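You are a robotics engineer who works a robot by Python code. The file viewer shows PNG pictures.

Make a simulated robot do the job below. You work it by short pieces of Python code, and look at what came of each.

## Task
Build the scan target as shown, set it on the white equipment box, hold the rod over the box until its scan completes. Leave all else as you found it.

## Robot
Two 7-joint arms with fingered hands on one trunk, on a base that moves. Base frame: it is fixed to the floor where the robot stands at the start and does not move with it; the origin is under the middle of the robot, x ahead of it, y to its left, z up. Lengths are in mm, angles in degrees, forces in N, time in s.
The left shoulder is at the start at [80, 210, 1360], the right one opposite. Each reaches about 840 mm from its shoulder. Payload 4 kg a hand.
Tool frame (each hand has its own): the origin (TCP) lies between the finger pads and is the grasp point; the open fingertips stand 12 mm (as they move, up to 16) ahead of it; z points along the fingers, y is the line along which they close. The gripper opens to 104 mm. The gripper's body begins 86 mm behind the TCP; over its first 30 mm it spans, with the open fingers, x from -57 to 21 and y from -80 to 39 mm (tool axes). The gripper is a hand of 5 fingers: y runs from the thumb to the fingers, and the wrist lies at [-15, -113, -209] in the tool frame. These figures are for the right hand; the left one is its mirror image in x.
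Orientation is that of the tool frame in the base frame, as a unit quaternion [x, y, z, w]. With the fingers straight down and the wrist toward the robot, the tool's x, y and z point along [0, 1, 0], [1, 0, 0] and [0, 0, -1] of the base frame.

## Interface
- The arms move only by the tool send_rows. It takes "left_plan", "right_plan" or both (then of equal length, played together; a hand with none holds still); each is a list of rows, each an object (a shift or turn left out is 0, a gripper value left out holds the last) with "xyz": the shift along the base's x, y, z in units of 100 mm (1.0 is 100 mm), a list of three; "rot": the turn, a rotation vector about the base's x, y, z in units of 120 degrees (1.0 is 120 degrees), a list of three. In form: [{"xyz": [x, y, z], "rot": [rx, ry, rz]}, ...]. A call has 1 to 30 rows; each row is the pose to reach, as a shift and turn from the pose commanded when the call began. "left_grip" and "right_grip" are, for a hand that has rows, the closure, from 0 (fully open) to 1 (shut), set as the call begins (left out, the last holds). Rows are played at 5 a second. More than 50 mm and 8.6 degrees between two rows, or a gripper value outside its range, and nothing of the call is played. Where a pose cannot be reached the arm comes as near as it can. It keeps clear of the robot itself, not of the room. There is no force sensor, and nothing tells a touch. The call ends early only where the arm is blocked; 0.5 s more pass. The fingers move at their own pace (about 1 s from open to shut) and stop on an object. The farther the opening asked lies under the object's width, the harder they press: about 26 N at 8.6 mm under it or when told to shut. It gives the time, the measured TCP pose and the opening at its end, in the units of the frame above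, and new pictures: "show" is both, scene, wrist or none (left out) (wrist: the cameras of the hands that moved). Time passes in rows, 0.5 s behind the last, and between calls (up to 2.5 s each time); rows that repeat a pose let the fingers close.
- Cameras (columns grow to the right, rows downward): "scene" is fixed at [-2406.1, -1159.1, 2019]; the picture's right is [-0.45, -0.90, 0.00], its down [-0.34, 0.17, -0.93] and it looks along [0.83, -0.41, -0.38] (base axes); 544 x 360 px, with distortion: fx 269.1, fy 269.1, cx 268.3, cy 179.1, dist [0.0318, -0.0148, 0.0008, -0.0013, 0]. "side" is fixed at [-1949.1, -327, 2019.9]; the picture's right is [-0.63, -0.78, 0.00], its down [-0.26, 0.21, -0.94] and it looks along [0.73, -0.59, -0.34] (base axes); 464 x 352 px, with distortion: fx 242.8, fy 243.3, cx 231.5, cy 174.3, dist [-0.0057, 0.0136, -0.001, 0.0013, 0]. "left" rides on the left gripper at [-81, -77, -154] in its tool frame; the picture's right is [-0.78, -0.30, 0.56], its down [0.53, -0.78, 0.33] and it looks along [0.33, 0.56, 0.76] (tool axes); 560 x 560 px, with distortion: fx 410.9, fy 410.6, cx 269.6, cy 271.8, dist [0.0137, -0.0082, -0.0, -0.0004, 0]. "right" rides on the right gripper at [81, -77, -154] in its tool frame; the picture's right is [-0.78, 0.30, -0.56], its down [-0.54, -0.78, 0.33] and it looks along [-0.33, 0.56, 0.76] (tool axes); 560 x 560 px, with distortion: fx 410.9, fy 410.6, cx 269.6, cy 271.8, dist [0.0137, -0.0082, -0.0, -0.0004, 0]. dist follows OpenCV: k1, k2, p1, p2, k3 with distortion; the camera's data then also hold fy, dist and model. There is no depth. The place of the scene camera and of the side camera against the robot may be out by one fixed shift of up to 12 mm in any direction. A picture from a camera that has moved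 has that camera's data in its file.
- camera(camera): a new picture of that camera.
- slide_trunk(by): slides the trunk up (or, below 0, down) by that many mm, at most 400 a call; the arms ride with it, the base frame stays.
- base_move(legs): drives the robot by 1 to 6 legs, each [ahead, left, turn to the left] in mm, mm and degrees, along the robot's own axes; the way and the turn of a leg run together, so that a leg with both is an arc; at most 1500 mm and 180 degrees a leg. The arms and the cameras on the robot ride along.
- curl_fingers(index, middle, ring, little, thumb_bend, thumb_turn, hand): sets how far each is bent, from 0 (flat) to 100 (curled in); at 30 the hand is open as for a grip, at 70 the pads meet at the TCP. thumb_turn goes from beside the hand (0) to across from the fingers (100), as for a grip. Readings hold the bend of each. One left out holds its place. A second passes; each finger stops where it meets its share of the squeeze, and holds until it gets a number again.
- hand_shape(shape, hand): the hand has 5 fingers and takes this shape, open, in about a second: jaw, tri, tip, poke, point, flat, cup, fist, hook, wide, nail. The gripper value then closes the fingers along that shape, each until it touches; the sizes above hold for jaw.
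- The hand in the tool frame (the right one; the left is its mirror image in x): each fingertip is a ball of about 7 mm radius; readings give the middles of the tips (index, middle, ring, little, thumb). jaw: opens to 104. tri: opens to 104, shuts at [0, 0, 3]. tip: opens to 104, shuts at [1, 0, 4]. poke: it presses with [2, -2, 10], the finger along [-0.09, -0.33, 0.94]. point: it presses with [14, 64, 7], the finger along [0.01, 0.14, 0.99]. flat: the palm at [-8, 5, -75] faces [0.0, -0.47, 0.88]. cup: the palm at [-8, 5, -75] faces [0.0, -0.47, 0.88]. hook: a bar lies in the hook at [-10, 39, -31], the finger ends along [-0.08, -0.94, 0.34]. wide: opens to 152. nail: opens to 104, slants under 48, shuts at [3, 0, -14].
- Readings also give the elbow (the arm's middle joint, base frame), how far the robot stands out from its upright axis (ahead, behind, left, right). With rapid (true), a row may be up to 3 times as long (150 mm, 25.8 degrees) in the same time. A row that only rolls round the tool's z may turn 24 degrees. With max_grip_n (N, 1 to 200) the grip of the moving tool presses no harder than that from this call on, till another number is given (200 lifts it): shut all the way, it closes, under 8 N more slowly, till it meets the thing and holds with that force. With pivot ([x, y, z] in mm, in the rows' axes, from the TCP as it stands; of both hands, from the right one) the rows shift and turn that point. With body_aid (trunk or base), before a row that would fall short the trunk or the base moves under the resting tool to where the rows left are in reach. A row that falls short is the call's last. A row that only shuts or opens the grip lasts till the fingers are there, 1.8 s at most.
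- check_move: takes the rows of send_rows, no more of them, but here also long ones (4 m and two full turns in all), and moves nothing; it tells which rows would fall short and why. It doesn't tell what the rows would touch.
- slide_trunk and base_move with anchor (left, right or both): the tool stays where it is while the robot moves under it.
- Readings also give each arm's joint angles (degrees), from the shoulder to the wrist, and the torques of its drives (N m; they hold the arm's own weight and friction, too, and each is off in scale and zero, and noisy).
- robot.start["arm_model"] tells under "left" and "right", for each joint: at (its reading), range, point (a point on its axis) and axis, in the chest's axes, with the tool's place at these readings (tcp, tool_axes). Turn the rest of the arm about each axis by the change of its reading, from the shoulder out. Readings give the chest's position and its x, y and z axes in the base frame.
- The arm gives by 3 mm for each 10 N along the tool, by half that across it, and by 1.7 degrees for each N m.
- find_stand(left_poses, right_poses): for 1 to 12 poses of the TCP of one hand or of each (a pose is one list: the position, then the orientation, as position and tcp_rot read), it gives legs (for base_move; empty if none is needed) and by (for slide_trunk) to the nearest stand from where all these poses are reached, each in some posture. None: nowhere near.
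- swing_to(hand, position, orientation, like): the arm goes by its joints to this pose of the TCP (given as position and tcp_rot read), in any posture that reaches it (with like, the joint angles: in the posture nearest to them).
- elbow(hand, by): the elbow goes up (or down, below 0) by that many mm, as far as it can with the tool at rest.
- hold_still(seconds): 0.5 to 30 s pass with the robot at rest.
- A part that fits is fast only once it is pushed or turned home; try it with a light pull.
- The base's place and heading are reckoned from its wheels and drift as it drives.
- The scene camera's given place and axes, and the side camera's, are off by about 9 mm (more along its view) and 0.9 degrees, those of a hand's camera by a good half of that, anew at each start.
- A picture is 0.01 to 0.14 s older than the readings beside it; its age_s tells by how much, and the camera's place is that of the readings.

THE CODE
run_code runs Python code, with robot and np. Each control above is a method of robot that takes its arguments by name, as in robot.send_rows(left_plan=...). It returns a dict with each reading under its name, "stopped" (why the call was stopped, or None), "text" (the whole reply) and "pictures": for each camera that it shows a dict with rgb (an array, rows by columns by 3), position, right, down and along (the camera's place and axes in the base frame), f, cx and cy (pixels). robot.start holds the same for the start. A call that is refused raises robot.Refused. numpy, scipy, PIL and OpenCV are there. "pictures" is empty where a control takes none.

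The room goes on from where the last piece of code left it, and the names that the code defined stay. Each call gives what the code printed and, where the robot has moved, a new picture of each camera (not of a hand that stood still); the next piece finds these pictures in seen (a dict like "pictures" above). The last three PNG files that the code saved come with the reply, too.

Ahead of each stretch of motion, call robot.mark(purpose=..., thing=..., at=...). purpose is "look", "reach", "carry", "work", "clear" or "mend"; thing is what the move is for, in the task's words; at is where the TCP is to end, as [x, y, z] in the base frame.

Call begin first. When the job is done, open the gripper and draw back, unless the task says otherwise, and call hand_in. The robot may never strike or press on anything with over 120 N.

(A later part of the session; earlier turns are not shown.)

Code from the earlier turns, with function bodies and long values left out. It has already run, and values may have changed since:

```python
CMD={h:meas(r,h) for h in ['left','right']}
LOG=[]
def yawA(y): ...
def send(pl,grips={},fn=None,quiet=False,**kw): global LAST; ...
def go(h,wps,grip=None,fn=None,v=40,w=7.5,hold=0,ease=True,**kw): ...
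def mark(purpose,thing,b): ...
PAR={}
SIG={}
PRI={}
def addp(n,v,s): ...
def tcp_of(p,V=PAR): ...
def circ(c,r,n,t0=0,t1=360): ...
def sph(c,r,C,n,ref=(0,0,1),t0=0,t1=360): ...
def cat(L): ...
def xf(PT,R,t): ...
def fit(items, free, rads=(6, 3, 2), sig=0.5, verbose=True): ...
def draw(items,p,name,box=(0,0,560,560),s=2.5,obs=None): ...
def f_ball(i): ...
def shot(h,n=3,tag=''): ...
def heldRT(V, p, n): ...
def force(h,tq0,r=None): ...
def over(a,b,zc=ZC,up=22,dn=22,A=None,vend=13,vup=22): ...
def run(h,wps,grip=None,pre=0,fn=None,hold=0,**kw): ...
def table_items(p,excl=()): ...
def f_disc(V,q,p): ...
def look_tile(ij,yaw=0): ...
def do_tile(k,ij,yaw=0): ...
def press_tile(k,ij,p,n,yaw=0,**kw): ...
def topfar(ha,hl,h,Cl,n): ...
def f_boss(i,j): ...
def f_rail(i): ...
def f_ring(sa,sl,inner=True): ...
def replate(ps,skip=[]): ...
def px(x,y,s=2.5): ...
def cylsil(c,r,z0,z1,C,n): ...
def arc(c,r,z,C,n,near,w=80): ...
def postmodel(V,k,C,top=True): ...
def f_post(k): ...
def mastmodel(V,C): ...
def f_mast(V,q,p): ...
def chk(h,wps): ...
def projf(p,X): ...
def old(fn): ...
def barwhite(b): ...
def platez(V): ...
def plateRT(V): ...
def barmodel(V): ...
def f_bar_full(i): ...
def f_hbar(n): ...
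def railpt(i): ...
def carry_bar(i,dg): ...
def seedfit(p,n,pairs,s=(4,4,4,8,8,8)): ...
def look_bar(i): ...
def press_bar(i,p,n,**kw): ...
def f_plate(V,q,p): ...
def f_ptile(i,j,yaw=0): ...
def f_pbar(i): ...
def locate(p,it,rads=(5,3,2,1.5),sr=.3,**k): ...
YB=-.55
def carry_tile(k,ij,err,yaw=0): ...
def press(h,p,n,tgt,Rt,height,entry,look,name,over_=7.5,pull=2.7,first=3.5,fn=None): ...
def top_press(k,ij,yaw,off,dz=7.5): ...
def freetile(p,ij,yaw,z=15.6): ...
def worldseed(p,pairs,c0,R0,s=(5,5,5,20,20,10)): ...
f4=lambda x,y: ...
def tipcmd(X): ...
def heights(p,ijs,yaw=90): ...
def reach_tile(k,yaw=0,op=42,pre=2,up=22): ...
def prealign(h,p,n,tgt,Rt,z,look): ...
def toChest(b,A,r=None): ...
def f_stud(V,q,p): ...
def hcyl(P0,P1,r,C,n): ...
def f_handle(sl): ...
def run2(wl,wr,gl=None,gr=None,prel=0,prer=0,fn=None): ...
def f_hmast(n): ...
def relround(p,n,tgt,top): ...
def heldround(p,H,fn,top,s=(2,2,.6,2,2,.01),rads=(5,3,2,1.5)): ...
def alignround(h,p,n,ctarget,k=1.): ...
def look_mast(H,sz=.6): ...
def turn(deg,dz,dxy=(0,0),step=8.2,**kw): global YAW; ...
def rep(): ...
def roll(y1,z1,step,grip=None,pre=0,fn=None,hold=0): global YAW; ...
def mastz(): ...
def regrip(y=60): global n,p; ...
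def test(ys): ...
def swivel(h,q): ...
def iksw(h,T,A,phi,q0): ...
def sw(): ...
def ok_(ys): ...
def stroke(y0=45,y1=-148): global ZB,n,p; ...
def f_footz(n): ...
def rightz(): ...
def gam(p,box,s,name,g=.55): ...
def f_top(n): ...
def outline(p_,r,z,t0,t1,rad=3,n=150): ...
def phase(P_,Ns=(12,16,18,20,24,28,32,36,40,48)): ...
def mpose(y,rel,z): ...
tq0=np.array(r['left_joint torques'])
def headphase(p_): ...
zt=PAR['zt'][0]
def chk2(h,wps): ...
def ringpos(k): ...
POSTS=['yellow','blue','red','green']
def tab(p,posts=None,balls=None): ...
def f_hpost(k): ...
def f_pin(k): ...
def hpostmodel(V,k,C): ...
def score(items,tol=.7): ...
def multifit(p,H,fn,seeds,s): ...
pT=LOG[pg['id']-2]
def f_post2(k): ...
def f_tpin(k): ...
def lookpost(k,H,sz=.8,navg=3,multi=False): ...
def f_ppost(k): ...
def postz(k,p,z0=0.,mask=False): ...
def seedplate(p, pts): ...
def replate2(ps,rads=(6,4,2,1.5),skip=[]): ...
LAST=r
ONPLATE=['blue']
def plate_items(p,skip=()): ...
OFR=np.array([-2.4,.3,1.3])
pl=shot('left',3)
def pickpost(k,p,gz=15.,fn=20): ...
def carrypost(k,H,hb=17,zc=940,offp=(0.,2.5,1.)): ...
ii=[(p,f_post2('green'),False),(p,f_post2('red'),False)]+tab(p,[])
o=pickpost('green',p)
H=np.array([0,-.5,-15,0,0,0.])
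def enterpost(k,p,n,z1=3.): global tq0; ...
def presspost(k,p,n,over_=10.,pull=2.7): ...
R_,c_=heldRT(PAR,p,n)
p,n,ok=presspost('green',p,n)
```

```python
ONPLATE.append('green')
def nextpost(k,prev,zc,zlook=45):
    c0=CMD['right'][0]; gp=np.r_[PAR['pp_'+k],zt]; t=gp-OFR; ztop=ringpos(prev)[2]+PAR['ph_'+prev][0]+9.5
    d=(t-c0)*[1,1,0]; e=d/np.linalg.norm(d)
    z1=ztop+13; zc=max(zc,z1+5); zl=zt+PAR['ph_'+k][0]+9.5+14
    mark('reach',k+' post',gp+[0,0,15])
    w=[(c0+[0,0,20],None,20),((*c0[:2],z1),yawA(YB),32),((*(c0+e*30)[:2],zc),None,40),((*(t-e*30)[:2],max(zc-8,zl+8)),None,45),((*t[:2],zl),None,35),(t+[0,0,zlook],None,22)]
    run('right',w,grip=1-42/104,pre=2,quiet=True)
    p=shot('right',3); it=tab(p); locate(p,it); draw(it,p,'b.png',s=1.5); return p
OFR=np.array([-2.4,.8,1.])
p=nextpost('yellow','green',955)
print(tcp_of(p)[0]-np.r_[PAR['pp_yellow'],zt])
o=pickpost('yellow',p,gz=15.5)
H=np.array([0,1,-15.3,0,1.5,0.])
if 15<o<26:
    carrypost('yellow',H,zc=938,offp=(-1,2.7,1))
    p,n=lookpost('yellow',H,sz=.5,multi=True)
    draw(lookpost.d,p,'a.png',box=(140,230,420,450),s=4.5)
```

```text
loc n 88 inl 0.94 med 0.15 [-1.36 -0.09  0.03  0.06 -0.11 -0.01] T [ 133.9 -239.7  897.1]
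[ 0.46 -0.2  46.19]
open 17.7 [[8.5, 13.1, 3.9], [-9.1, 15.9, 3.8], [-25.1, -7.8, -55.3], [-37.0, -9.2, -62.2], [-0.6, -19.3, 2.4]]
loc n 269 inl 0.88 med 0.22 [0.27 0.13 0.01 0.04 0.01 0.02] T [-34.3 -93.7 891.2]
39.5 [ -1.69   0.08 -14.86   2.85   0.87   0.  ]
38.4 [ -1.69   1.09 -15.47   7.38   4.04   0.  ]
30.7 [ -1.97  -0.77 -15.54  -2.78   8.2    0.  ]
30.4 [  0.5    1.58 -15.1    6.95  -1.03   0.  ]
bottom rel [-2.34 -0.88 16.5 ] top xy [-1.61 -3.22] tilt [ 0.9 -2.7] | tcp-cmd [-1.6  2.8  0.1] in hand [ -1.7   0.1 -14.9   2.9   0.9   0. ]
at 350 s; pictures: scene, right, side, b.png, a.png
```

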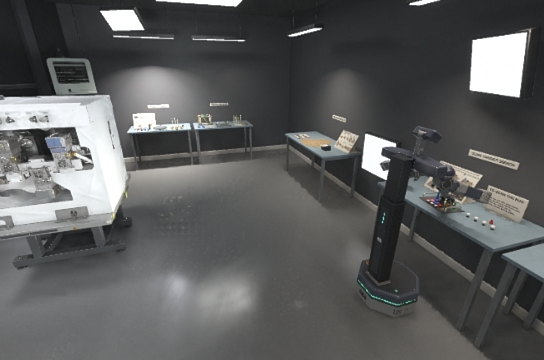

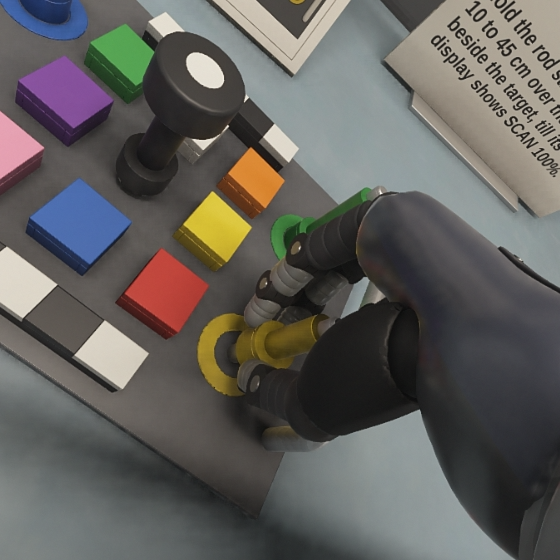

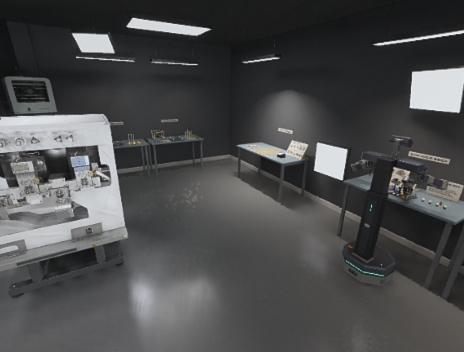

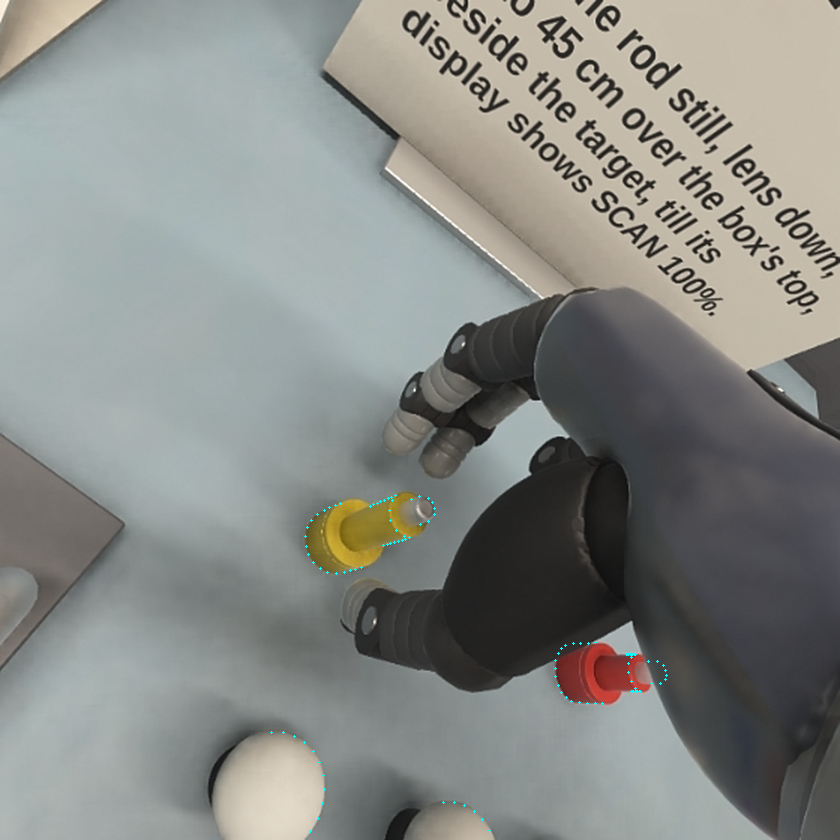

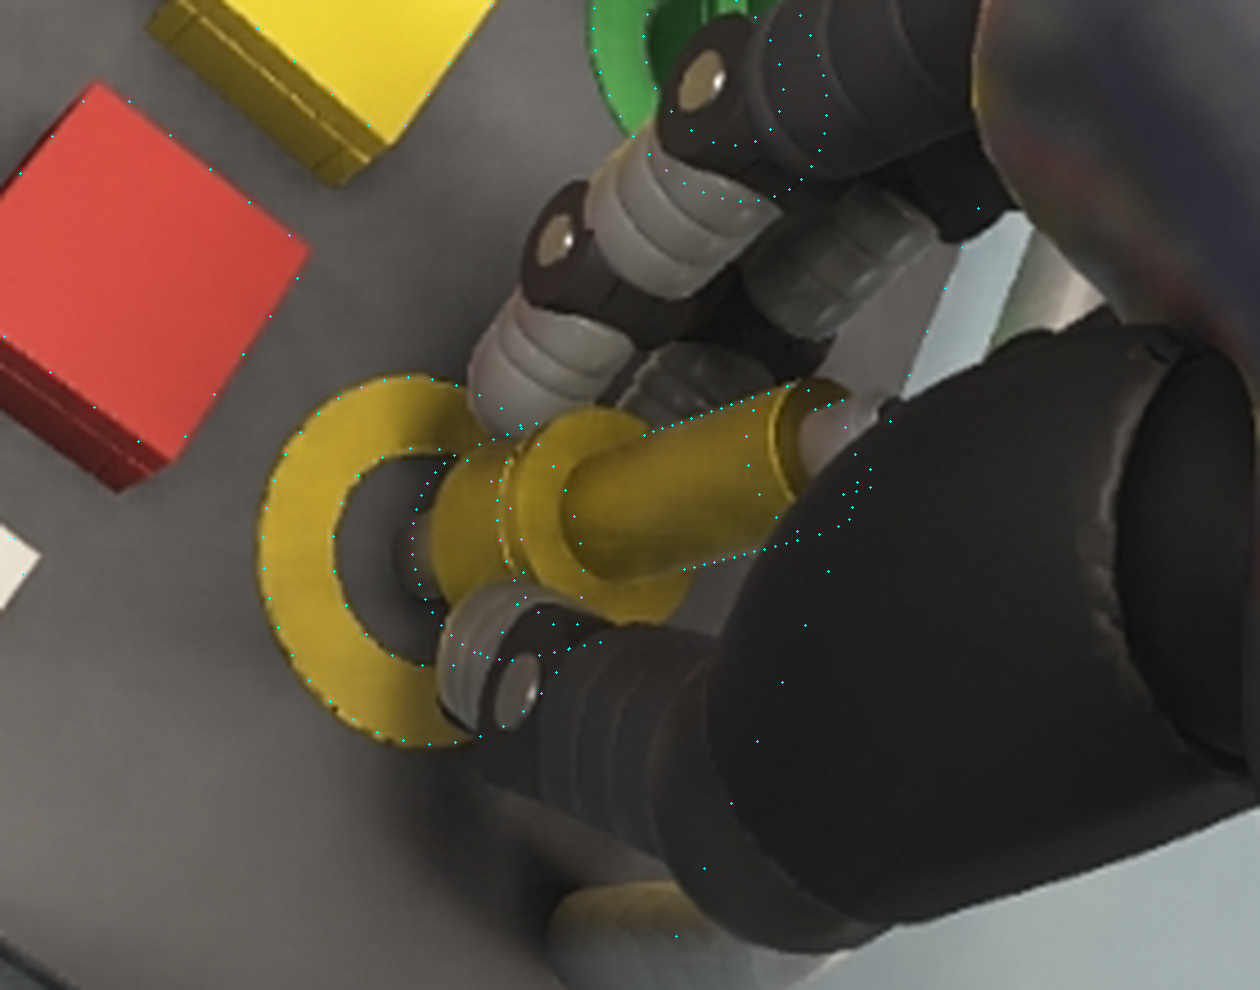

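```python
def hpostmodel(V,k,C):
    d=V['post']; h=V['ph_'+k][0]; o=(0,0)
    return cat([arc(o,d[0],0,C,20,True),cylsil(o,d[0],1,d[1]-1,C,5),circ((0,0,d[1]),d[0],30),arc(o,d[2],d[1],C,8,True,70),cylsil(o,d[2],d[1]+8,h-1,C,10),circ((0,0,h),d[2],16),cylsil(o,d[3],h+3,h+d[4]-2,C,3)])
def lookpost(k,H,sz=.8,navg=3,multi=False,p=None):
    if p is None: p=shot('right',navg)
    it=plate_items(p); locate(p,it,rads=(5,3,2,1.5))
    seeds=[np.zeros(6)]
    if multi: seeds+=[np.array([dx,dy,0,rx,ry,0.]) for dx in (-2,0,2) for dy in (-2.5,0,2.5) for rx,ry in ((0,0),(2.5,2.5))]
    n,ih=multifit(p,H,f_hpost(k),seeds,(2,2,sz,3,3,.01)); relround(p,n,ringpos(k),PAR['ph_'+k][0]); lookpost.d=it+ih; return p,n
p,n=lookpost('yellow',[-1,-1,-15.3,0,0,0],sz=.6,multi=True,p=p)
draw(lookpost.d,p,'a.png',box=(180,260,400,420),s=6);
```

```text
loc n 269 inl 0.88 med 0.22 [0.27 0.13 0.01 0.04 0.01 0.02] T [-34.3 -93.7 891.2]
60.4 [ -0.68  -1.28 -13.99   3.56   1.94  -0.  ]
60.2 [ -0.67  -1.3  -14.01   3.55   1.94   0.  ]
60.1 [ -0.66  -1.3  -14.03   3.58   1.95  -0.  ]
60.1 [ -0.64  -1.32 -14.07   3.57   1.95   0.  ]
bottom rel [-1.34 -2.25 17.37] top xy [ 0.28 -5.21] tilt [ 1.9 -3.5] | tcp-cmd [-1.6  2.8  0.1] in hand [ -0.7  -1.3 -14.    3.6   1.9  -0. ]
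at 350 s; pictures: a.png
```

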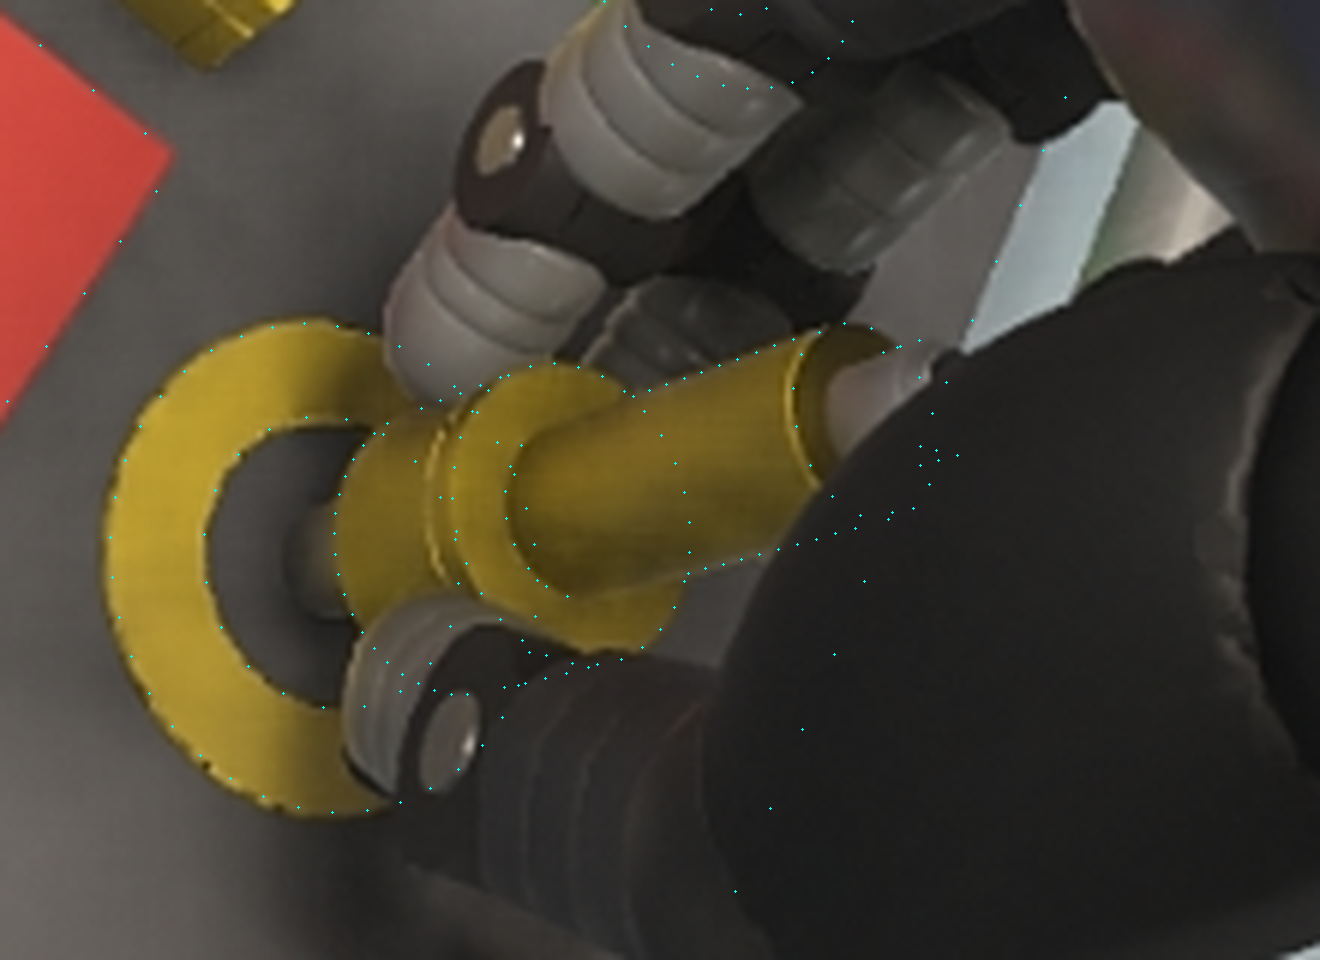

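```python
H=PAR[n].copy(); H[:3]+=np.array([.46,-.48,-1])*(H[2]+14.9)
p,n=lookpost('yellow',H,sz=.2,p=p)
def enterpost(k,p,n,z1=3.):
    global tq0
    tq0=np.array(LAST['right_joint torques'])
    pos,A=alignround('right',p,n,ringpos(k),k=.9); mark('work',k+' post',pos)
    go('right',[(pos+[0,0,12.5],A,4),(pos+[0,0,z1],None,3.5)],quiet=True); print('F',force('right',tq0))
    return lookpost(k,PAR[n],sz=.3)
def putpost(k,p,n):
    H0=PAR[n].copy()
    p,n=enterpost(k,p,n); R_,c_=heldRT(PAR,p,n); d=c_-ringpos(k)
    if np.linalg.norm(d[:2])<1.8 and d[2]<5.5 and np.abs(PAR[n]-H0)[3:].max()<4:
        p,n,ok=presspost(k,p,n,over_=10.5,pull=3.6); print(ok)
    else: print('check')
    draw([(p,f_ppost(k))],p,'a.png',box=(180,260,400,420),s=6)
    return p,n
p,n=putpost('yellow',p,n)
```

```text
loc n 269 inl 0.88 med 0.22 [0.27 0.13 0.01 0.04 0.01 0.02] T [-34.3 -93.7 891.2]
57.2 [ -0.35  -1.57 -14.76   3.76   2.17  -0.  ]
bottom rel [-1.02 -2.55 16.6 ] top xy [ 0.81 -5.67] tilt [ 2.1 -3.7] | tcp-cmd [-1.6  2.8  0.1] in hand [ -0.4  -1.6 -14.8   3.8   2.2  -0. ]
F [-0.7  0.2 -0.2]
loc n 230 inl 0.9 med 0.22 [-0.53  1.54  0.23  0.09  0.08  0.16] T [-34.2 -90.  878.5]
58.9 [ -0.34  -1.73 -14.53   3.22   1.93  -0.  ]
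bottom rel [-0.32  0.22  4.22] top xy [-0.49  0.36] tilt [-0.2  0.2] | tcp-cmd [-2.   3.1  1. ] in hand [ -0.3  -1.7 -14.5   3.2   1.9  -0. ]
post z yellow [[55.57, 3.69], [55.57, 3.69], [31.76, 1.69]]
F press [  3.7   3.3 -16.3]
loc n 212 inl 0.92 med 0.23 [-0.88  0.14 -0.22  0.11 -0.06  0.04] T [-32.9 -89.2 871.6]
45.5 [ -1.52  -2.25 -12.55   5.09   3.74  -0.  ]
bottom rel [-0.25  0.64 -0.75] top xy [ 0.82 -0.98] tilt [ 1.3 -1.9] | tcp-cmd [-0.8  3.9  8.3] in hand [ -1.5  -2.3 -12.5   5.1   3.7  -0. ]
post z yellow [[45.38, -0.25], [45.38, -0.25], [45.03, -0.2]]
[[9.0, 10.1, 3.3], [-9.7, 14.0, 3.5], [-0.3, -16.6, 2.7]]
F pull [-3.6 -4.2  7.7]
loc n 220 inl 0.9 med 0.23 [-1.05  1.33  0.34  0.08 -0.11 -0.03] T [-33.9 -89.9 873.6]
51.4 [ -1.86  -0.7  -12.07   4.23   3.09  -0.  ]
bottom rel [-1.64  1.46  1.61] top xy [-0.81  0.66] tilt [ 1.  -0.9] | tcp-cmd [-1.7  3.1 -0.6] in hand [ -1.9  -0.7 -12.1   4.2   3.1  -0. ]
post z yellow [[47.38, -0.05], [46.47, -0.1], [33.36, -1.38]]
hand rise 1.98 post rise 0.2 [[9.0, 12.1, 3.3], [-8.9, 14.9, 4.3], [0.3, -15.3, 2.6]]
True
at 354 s; pictures: scene, right, side, a.png
```

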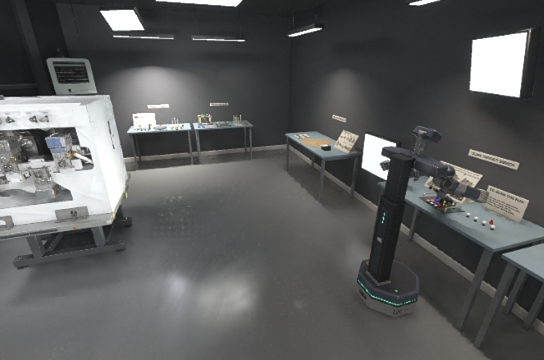

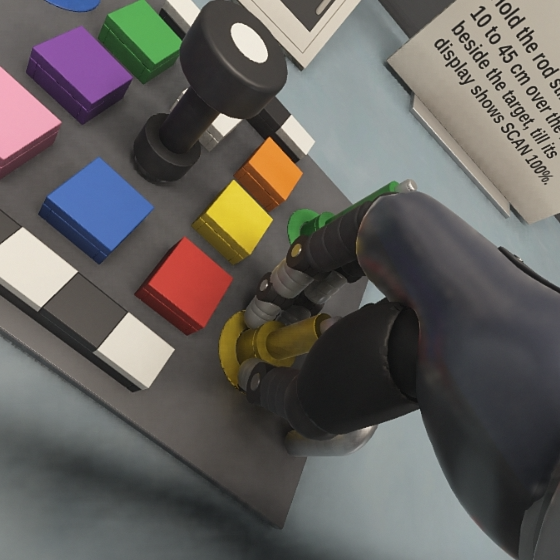

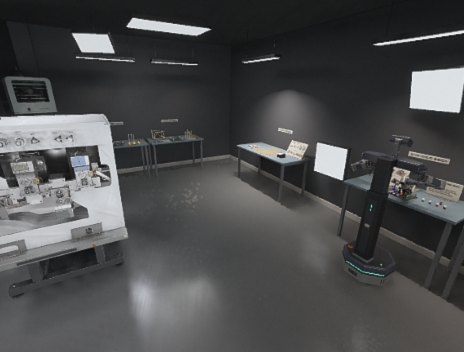

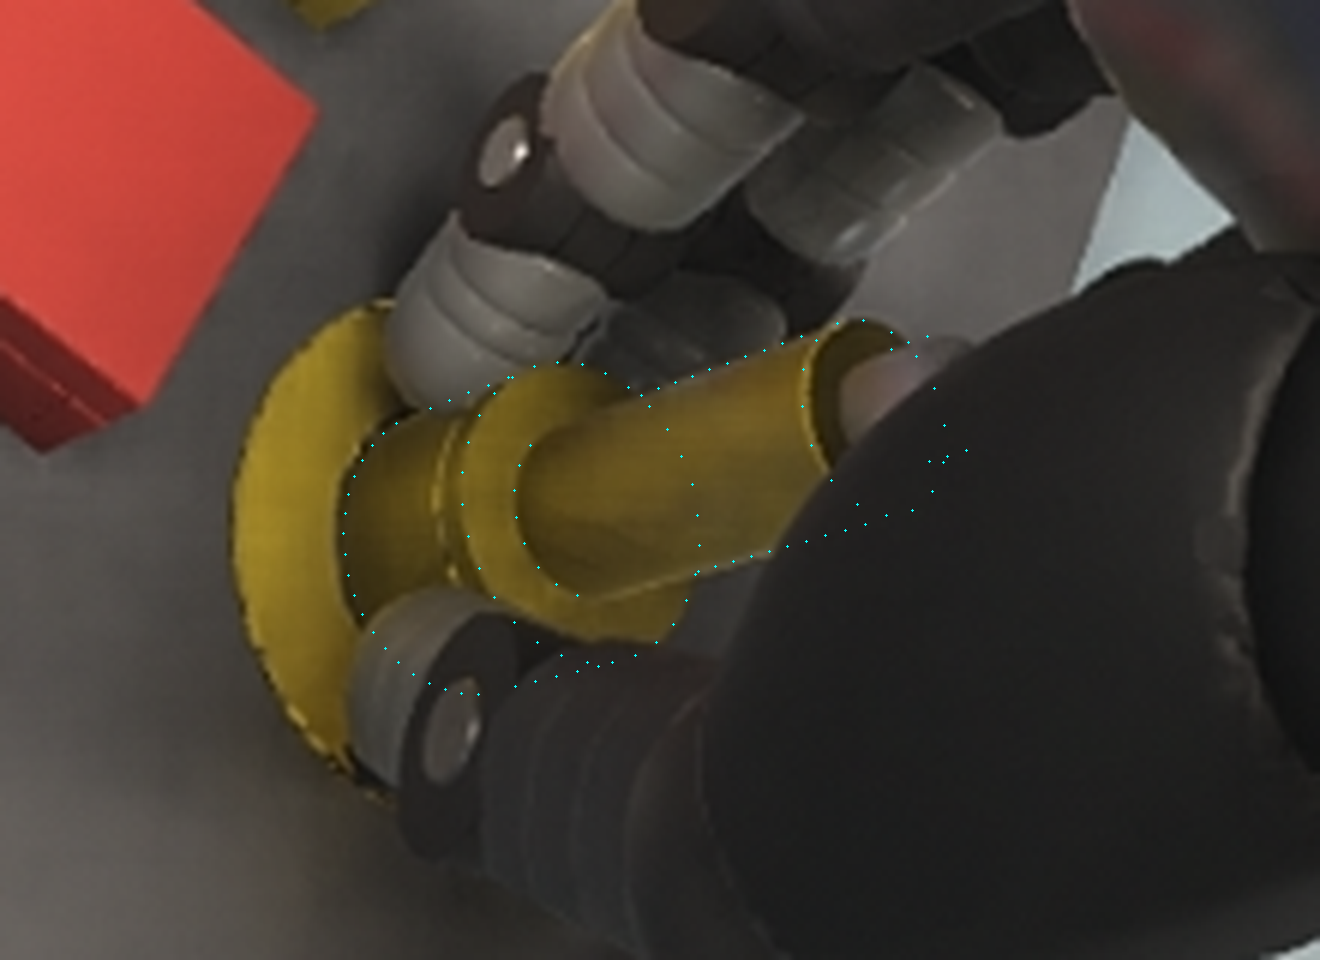

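```python
ONPLATE.append('yellow')
p=nextpost('red','yellow',945,zlook=38)
print(tcp_of(p)[0]-np.r_[PAR['pp_red'],zt])
o=pickpost('red',p,gz=15.5)
H=np.array([0,0,-15.,0,1.5,0.])
if 15<o<26:
    tgt=ringpos('red')+[0,0,17]-H[:3]-np.array([0,3,1]); c0=CMD['right'][0]
    mark('carry','red post',tgt)
    e=(tgt-c0)*[1,1,0]; e/=np.linalg.norm(e)
    w=[(c0+[0,0,40],None,22),((*(c0+e*90)[:2],950),None,45),((*(c0+e*200)[:2],975),None,48),((*(tgt-e*25)[:2],975),None,48),(tgt+[0,0,45],None,35),(tgt,None,15)]
    run('right',w,quiet=True)
    p,n=lookpost('red',H,sz=.3,multi=True)
    draw(lookpost.d,p,'a.png',box=(180,260,400,420),s=6)
```

```text
loc n 77 inl 0.88 med 0.18 [-1.23 -0.85  0.65 -0.19 -0.15 -0.08] T [ 131.9 -371.2  887.8]
[-0.31 -1.82 36.92]
open 14.4 [[9.0, 10.6, 3.9], [-8.6, 14.6, 4.8], [-23.9, -7.1, -60.3], [-35.8, -7.5, -64.9], [1.5, -16.0, 3.2]]
at 360 s; pictures: scene, right, side, b.png
```

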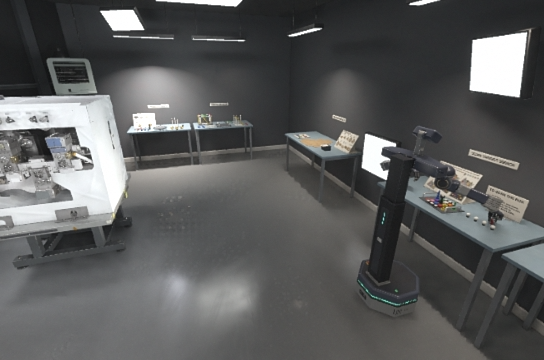

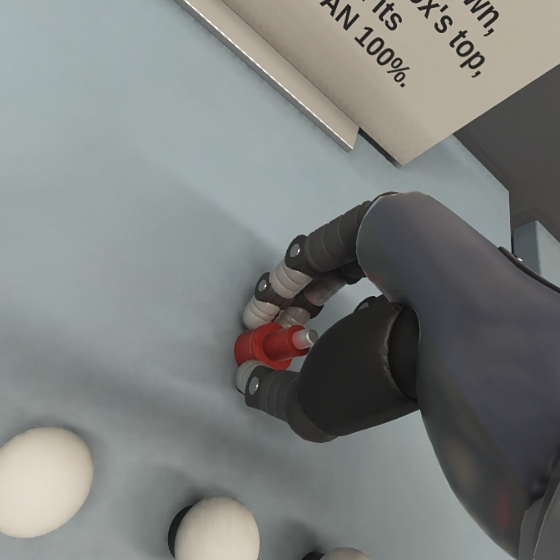

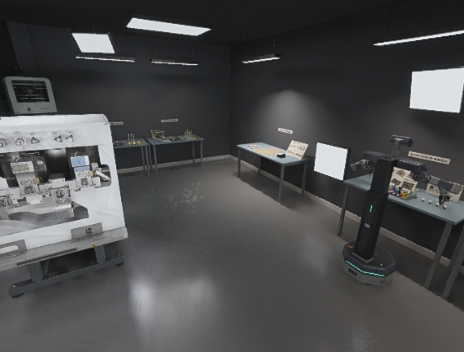

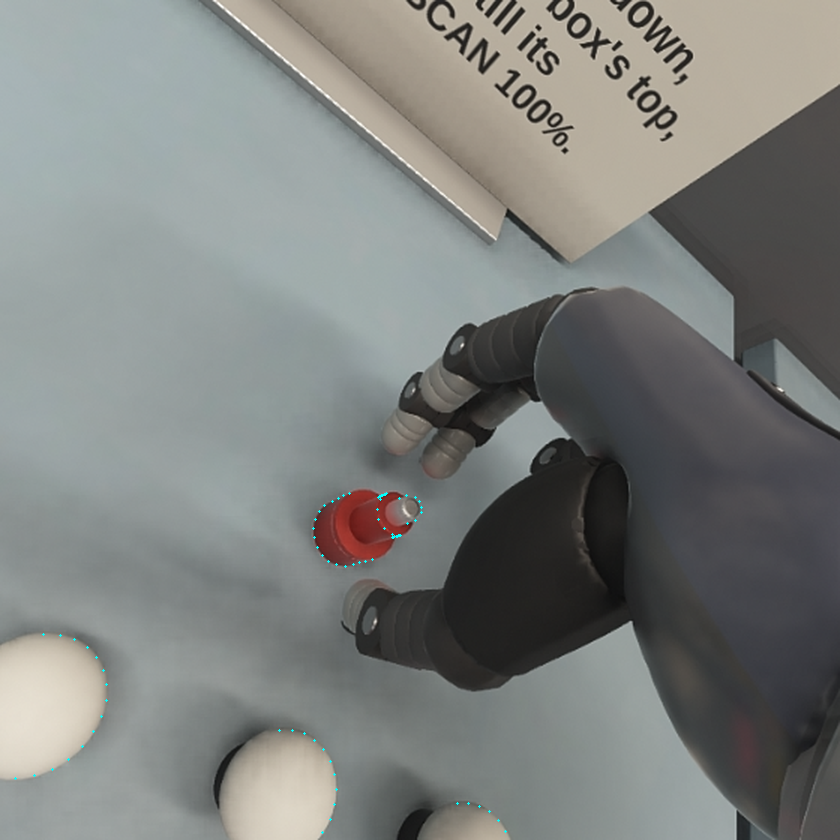

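```python
tgt=ringpos('red')+[0,0,17]-H[:3]-np.array([0,3,1]); c0=CMD['right'][0]
mark('carry','red post',tgt)
e=(tgt-c0)*[1,1,0]; e/=np.linalg.norm(e)
w=[(c0+[0,0,40],None,22),((*(c0+e*90)[:2],950),None,45),((*(c0+e*200)[:2],975),None,48),((*(tgt-e*25)[:2],975),None,48),(tgt+[0,0,45],None,35),(tgt,None,15)]
run('right',w,quiet=True)
p,n=lookpost('red',H,sz=.3,multi=True)
draw(lookpost.d,p,'a.png',box=(180,260,400,420),s=6);
```

```text
loc n 104 inl 0.92 med 0.31 [ 0.65 -0.32 -0.67 -0.1  -0.29  0.08] T [ -0.8 101.8 890.9]
63.1 [ -0.65  -2.16 -15.07   3.47   0.42  -0.  ]
62.4 [ -0.66  -2.15 -15.08   3.5    0.46  -0.  ]
39.9 [ -0.51  -2.52 -15.11  -1.79   2.82   0.  ]
39.2 [ -0.79  -2.27 -15.24   1.04   3.58  -0.  ]
bottom rel [-2.21 -0.66 15.95] top xy [-2.11 -2.63] tilt [ 0.2 -3.3] | tcp-cmd [-1.6  4.5  0. ] in hand [ -0.7  -2.2 -15.1   3.5   0.4  -0. ]
at 364 s; pictures: scene, right, side, a.png
```

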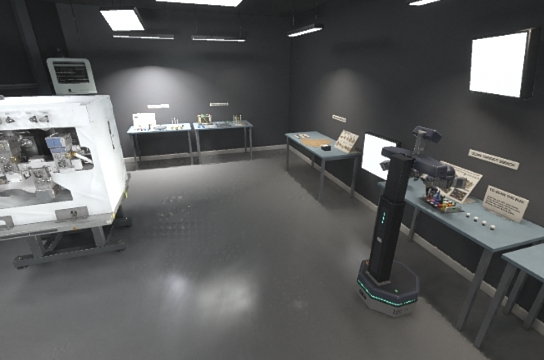

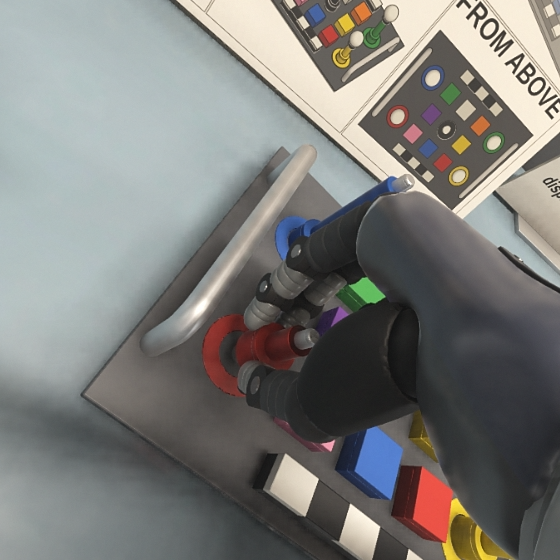

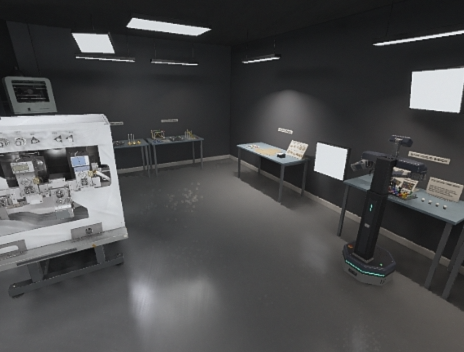

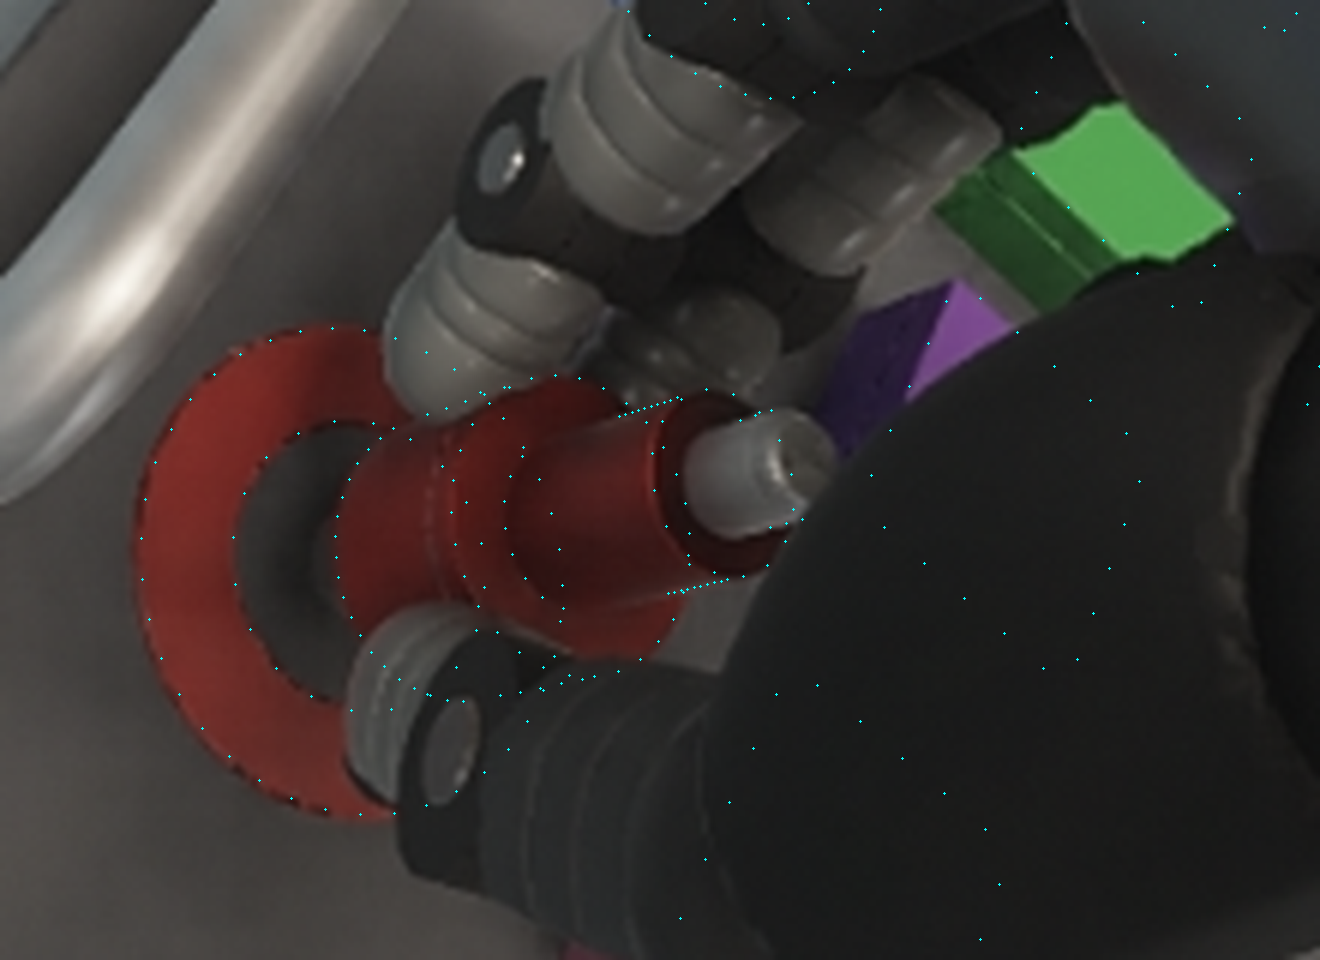

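```python
p,n=putpost('red',p,n)
```

```text
F [-0.  -2.9  0.3]
loc n 92 inl 0.88 med 0.23 [ 0.95  0.47 -1.5  -0.17 -0.67  0.24] T [  1.9 102.1 878.2]
62.6 [ -0.59  -1.77 -15.17   5.03   0.63  -0.  ]
bottom rel [ 0.69 -0.72  3.3 ] top xy [ 0.56 -1.78] tilt [-0.2 -1.8] | tcp-cmd [-1.1  3.5  0.4] in hand [ -0.6  -1.8 -15.2   5.    0.6  -0. ]
post z red [[41.76, 4.87], [27.53, 3.35], [26.26, 1.81]]
F press [  0.5  -1.5 -14. ]
loc n 64 inl 0.92 med 0.19 [ 1.12  0.79  0.3   0.14 -0.77  0.17] T [  2.  104.6 871.9]
55.4 [ -0.02  -3.58 -14.57   5.43   1.05  -0.  ]
bottom rel [ 1.6   0.13 -2.4 ] top xy [ 1.35 -1.51] tilt [-0.4 -2.7] | tcp-cmd [-0.9  6.   9.4] in hand [ -0.   -3.6 -14.6   5.4   1.1  -0. ]
post z red [[40.13, 0.05], [40.1, 0.04], [32.64, -0.94]]
[[8.2, 9.3, 3.3], [-10.7, 13.2, 3.0], [0.1, -16.5, 2.6]]
F pull [-0.7 -5.1  4.4]
loc n 71 inl 0.85 med 0.21 [ 0.25  0.97  0.25  0.3  -0.62  0.3 ] T [  1.5 104.5 873.6]
55.1 [  0.    -3.12 -15.52   4.99   0.7   -0.  ]
bottom rel [ 0.95  0.37 -1.59] top xy [ 0.83 -0.92] tilt [-0.2 -2.1] | tcp-cmd [-1.5  5.8 -1.4] in hand [  0.   -3.1 -15.5   5.    0.7  -0. ]
post z red [[44.58, -0.3], [44.29, -0.36], [42.96, -0.12]]
hand rise 1.77 post rise -0.35 [[8.9, 9.9, 2.8], [-11.4, 13.5, 2.5], [1.5, -16.4, 3.7]]
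True
at 368 s; pictures: scene, right, side, a.png
```

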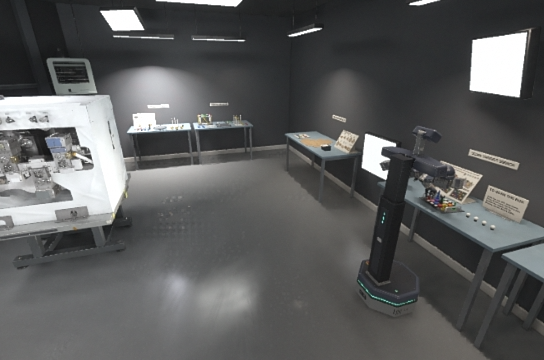

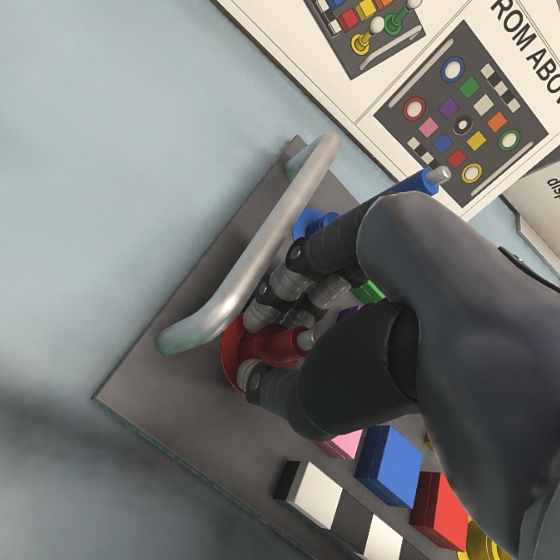

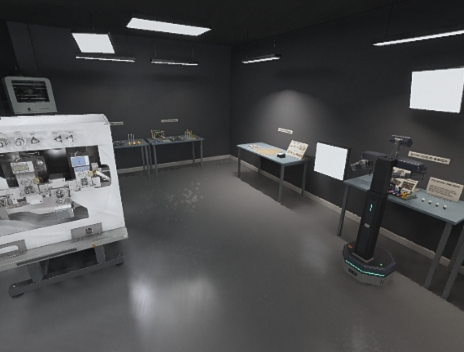

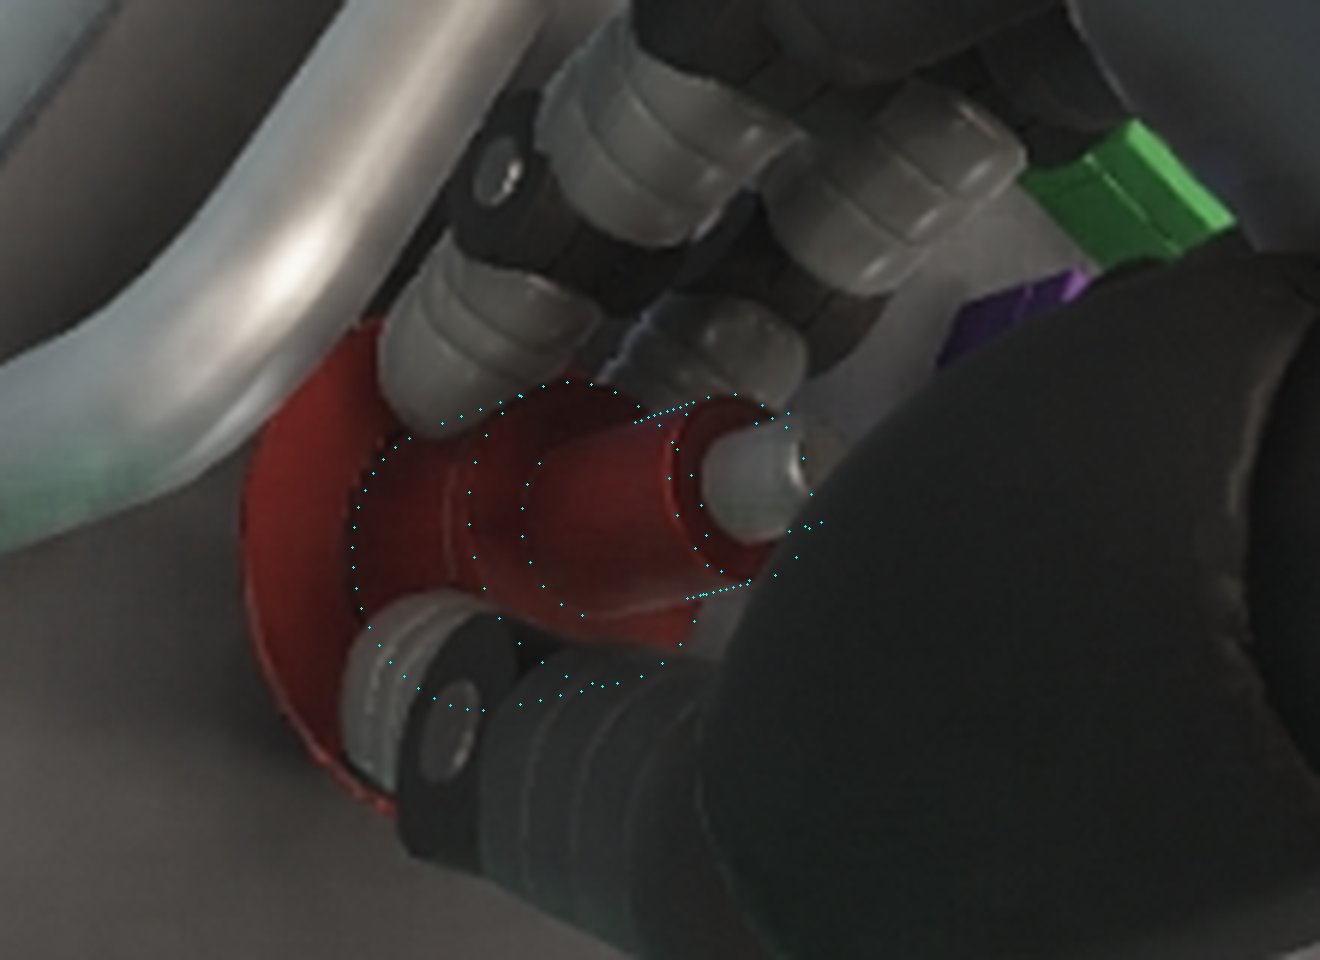

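```python
ONPLATE.append('red')
addp('col',[10.,11.],[1.5,2])
def colmodel(V,C):
    d=V['col']; return cat([arc((0,0),d[0],0,C,16,True,85),cylsil((0,0),d[0],.5,7,C,3)])
def f_col(i):
    def f(V,q,p):
        c=np.array([*V['b%d'%i],V['zt'][0]]); return xf(colmodel(V,q['position']-c),np.eye(3),c)
    return f
pgr=[q_ for q_ in LOG if q_['hand']=='right' and abs(q_['T'][1]+108)<4 and abs(q_['T'][0]-54)<4]
print([q_['id'] for q_ in pgr])
p1=pgr[0]
pl=shot('left',6); itl=plate_items(pl)+[(pl,f_ball(i)) for i in range(4)]; locate(pl,itl)
ii=[(p1,f_col(0),False),(pT,f_col(2),False),(pl,f_col(1),False)]
draw(ii+[(p1,f_ball(0))],p1,'a.png',box=(360,400,470,500),s=9); draw(itl+ii,pl,'b.png',box=(100,0,260,130),s=7);
```

```text
[125, 126, 127, 128]
loc n 230 inl 0.78 med 0.34 [ 0.74  1.39 -1.83  0.01  0.11 -0.14] T [ -9.5 313.5 980.4]
at 368 s; pictures: a.png, b.png
```

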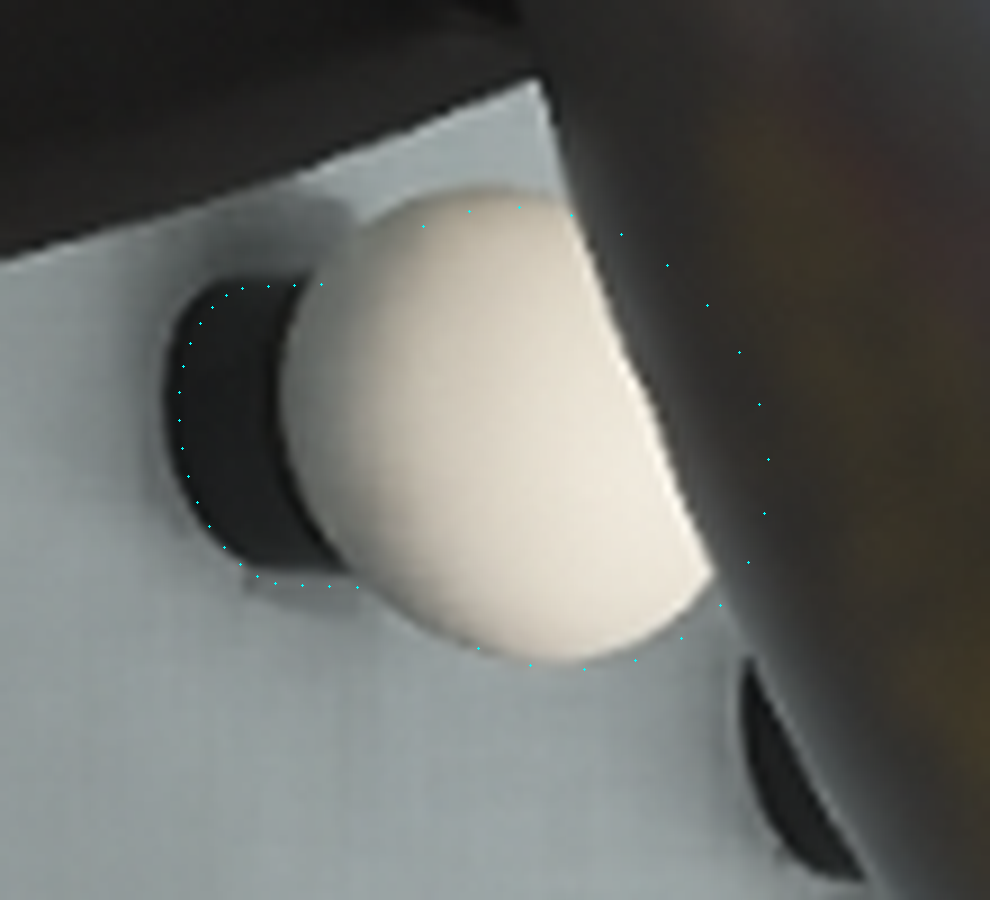

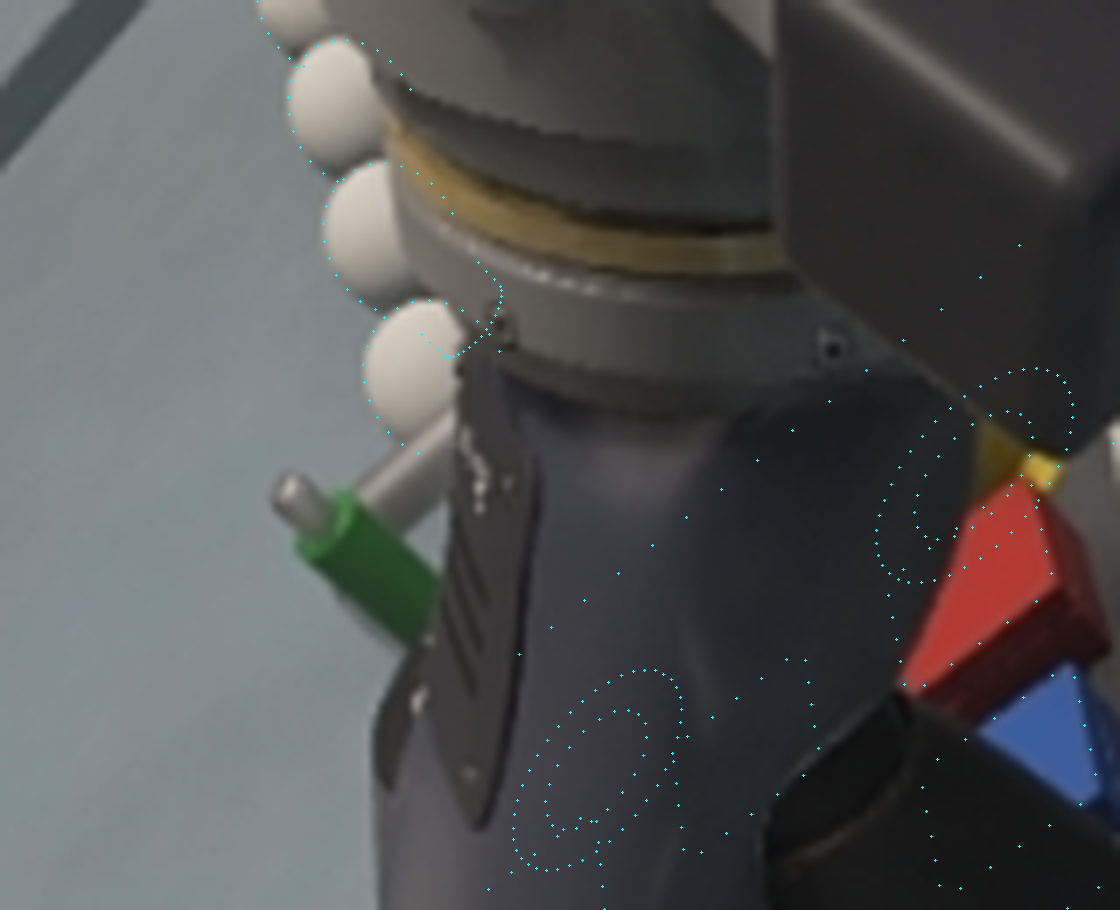

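```python
c0=CMD['right'][0]; b=np.r_[PAR['b0'],zt]; OFR=np.array([-1.8,1.5,.8]); t=b-OFR
e=(t-c0)*[1,1,0]; e/=np.linalg.norm(e)
mark('reach','ball',b+[0,0,27])
w=[(c0+[0,0,20],None,20),((*c0[:2],925),yawA(YB),32),((*(c0+e*35)[:2],966),None,40),((*(t-e*90)[:2],962),None,48),((*(t-e*15)[:2],935),None,40),(t+[0,0,46],None,22)]
run('right',w,grip=1-48/104,pre=2,quiet=True)
p=shot('right',4); it=tab(p); itp=plate_items(p)
locate(p,it+[(p,f_col(0))]); 
PRI['col']=PAR['col'].copy()
ii=[(p,f_col(0),False),(p,lambda V,q,p_: sph([*V['b0'],V['zt'][0]+V['ball'][1]],V['ball'][0],q['position'],36),False)]
for k_ in ['ball']: PRI[k_]=PAR[k_].copy(); SIG[k_]=np.array([.3,.5])
fit(it+ii,['col','ball','n%d'%p['id']],rads=(3,2,1.5),sig=.3)
draw(it+ii+itp,p,'a.png',s=2); print(tcp_of(p)[0]-b)
```

```text
loc n 46 inl 0.89 med 0.18 [-0.58 -0.77  0.34 -0.04  0.23  0.14] T [  53.9 -239.3  896.6]
n 82 med 0.15 inl 0.94
   col [ 9.59 11.  ] +- [0.11 2.  ]
   ball [14.73 22.85] +- [0.06 0.26]
   n140 [-0.43 -1.07  0.31 -0.1   0.    0.03] +- [0.28 0.24 0.77 0.17 0.22 0.08]
[ 0.69 -0.93 45.67]
at 372 s; pictures: scene, right, side, a.png
```

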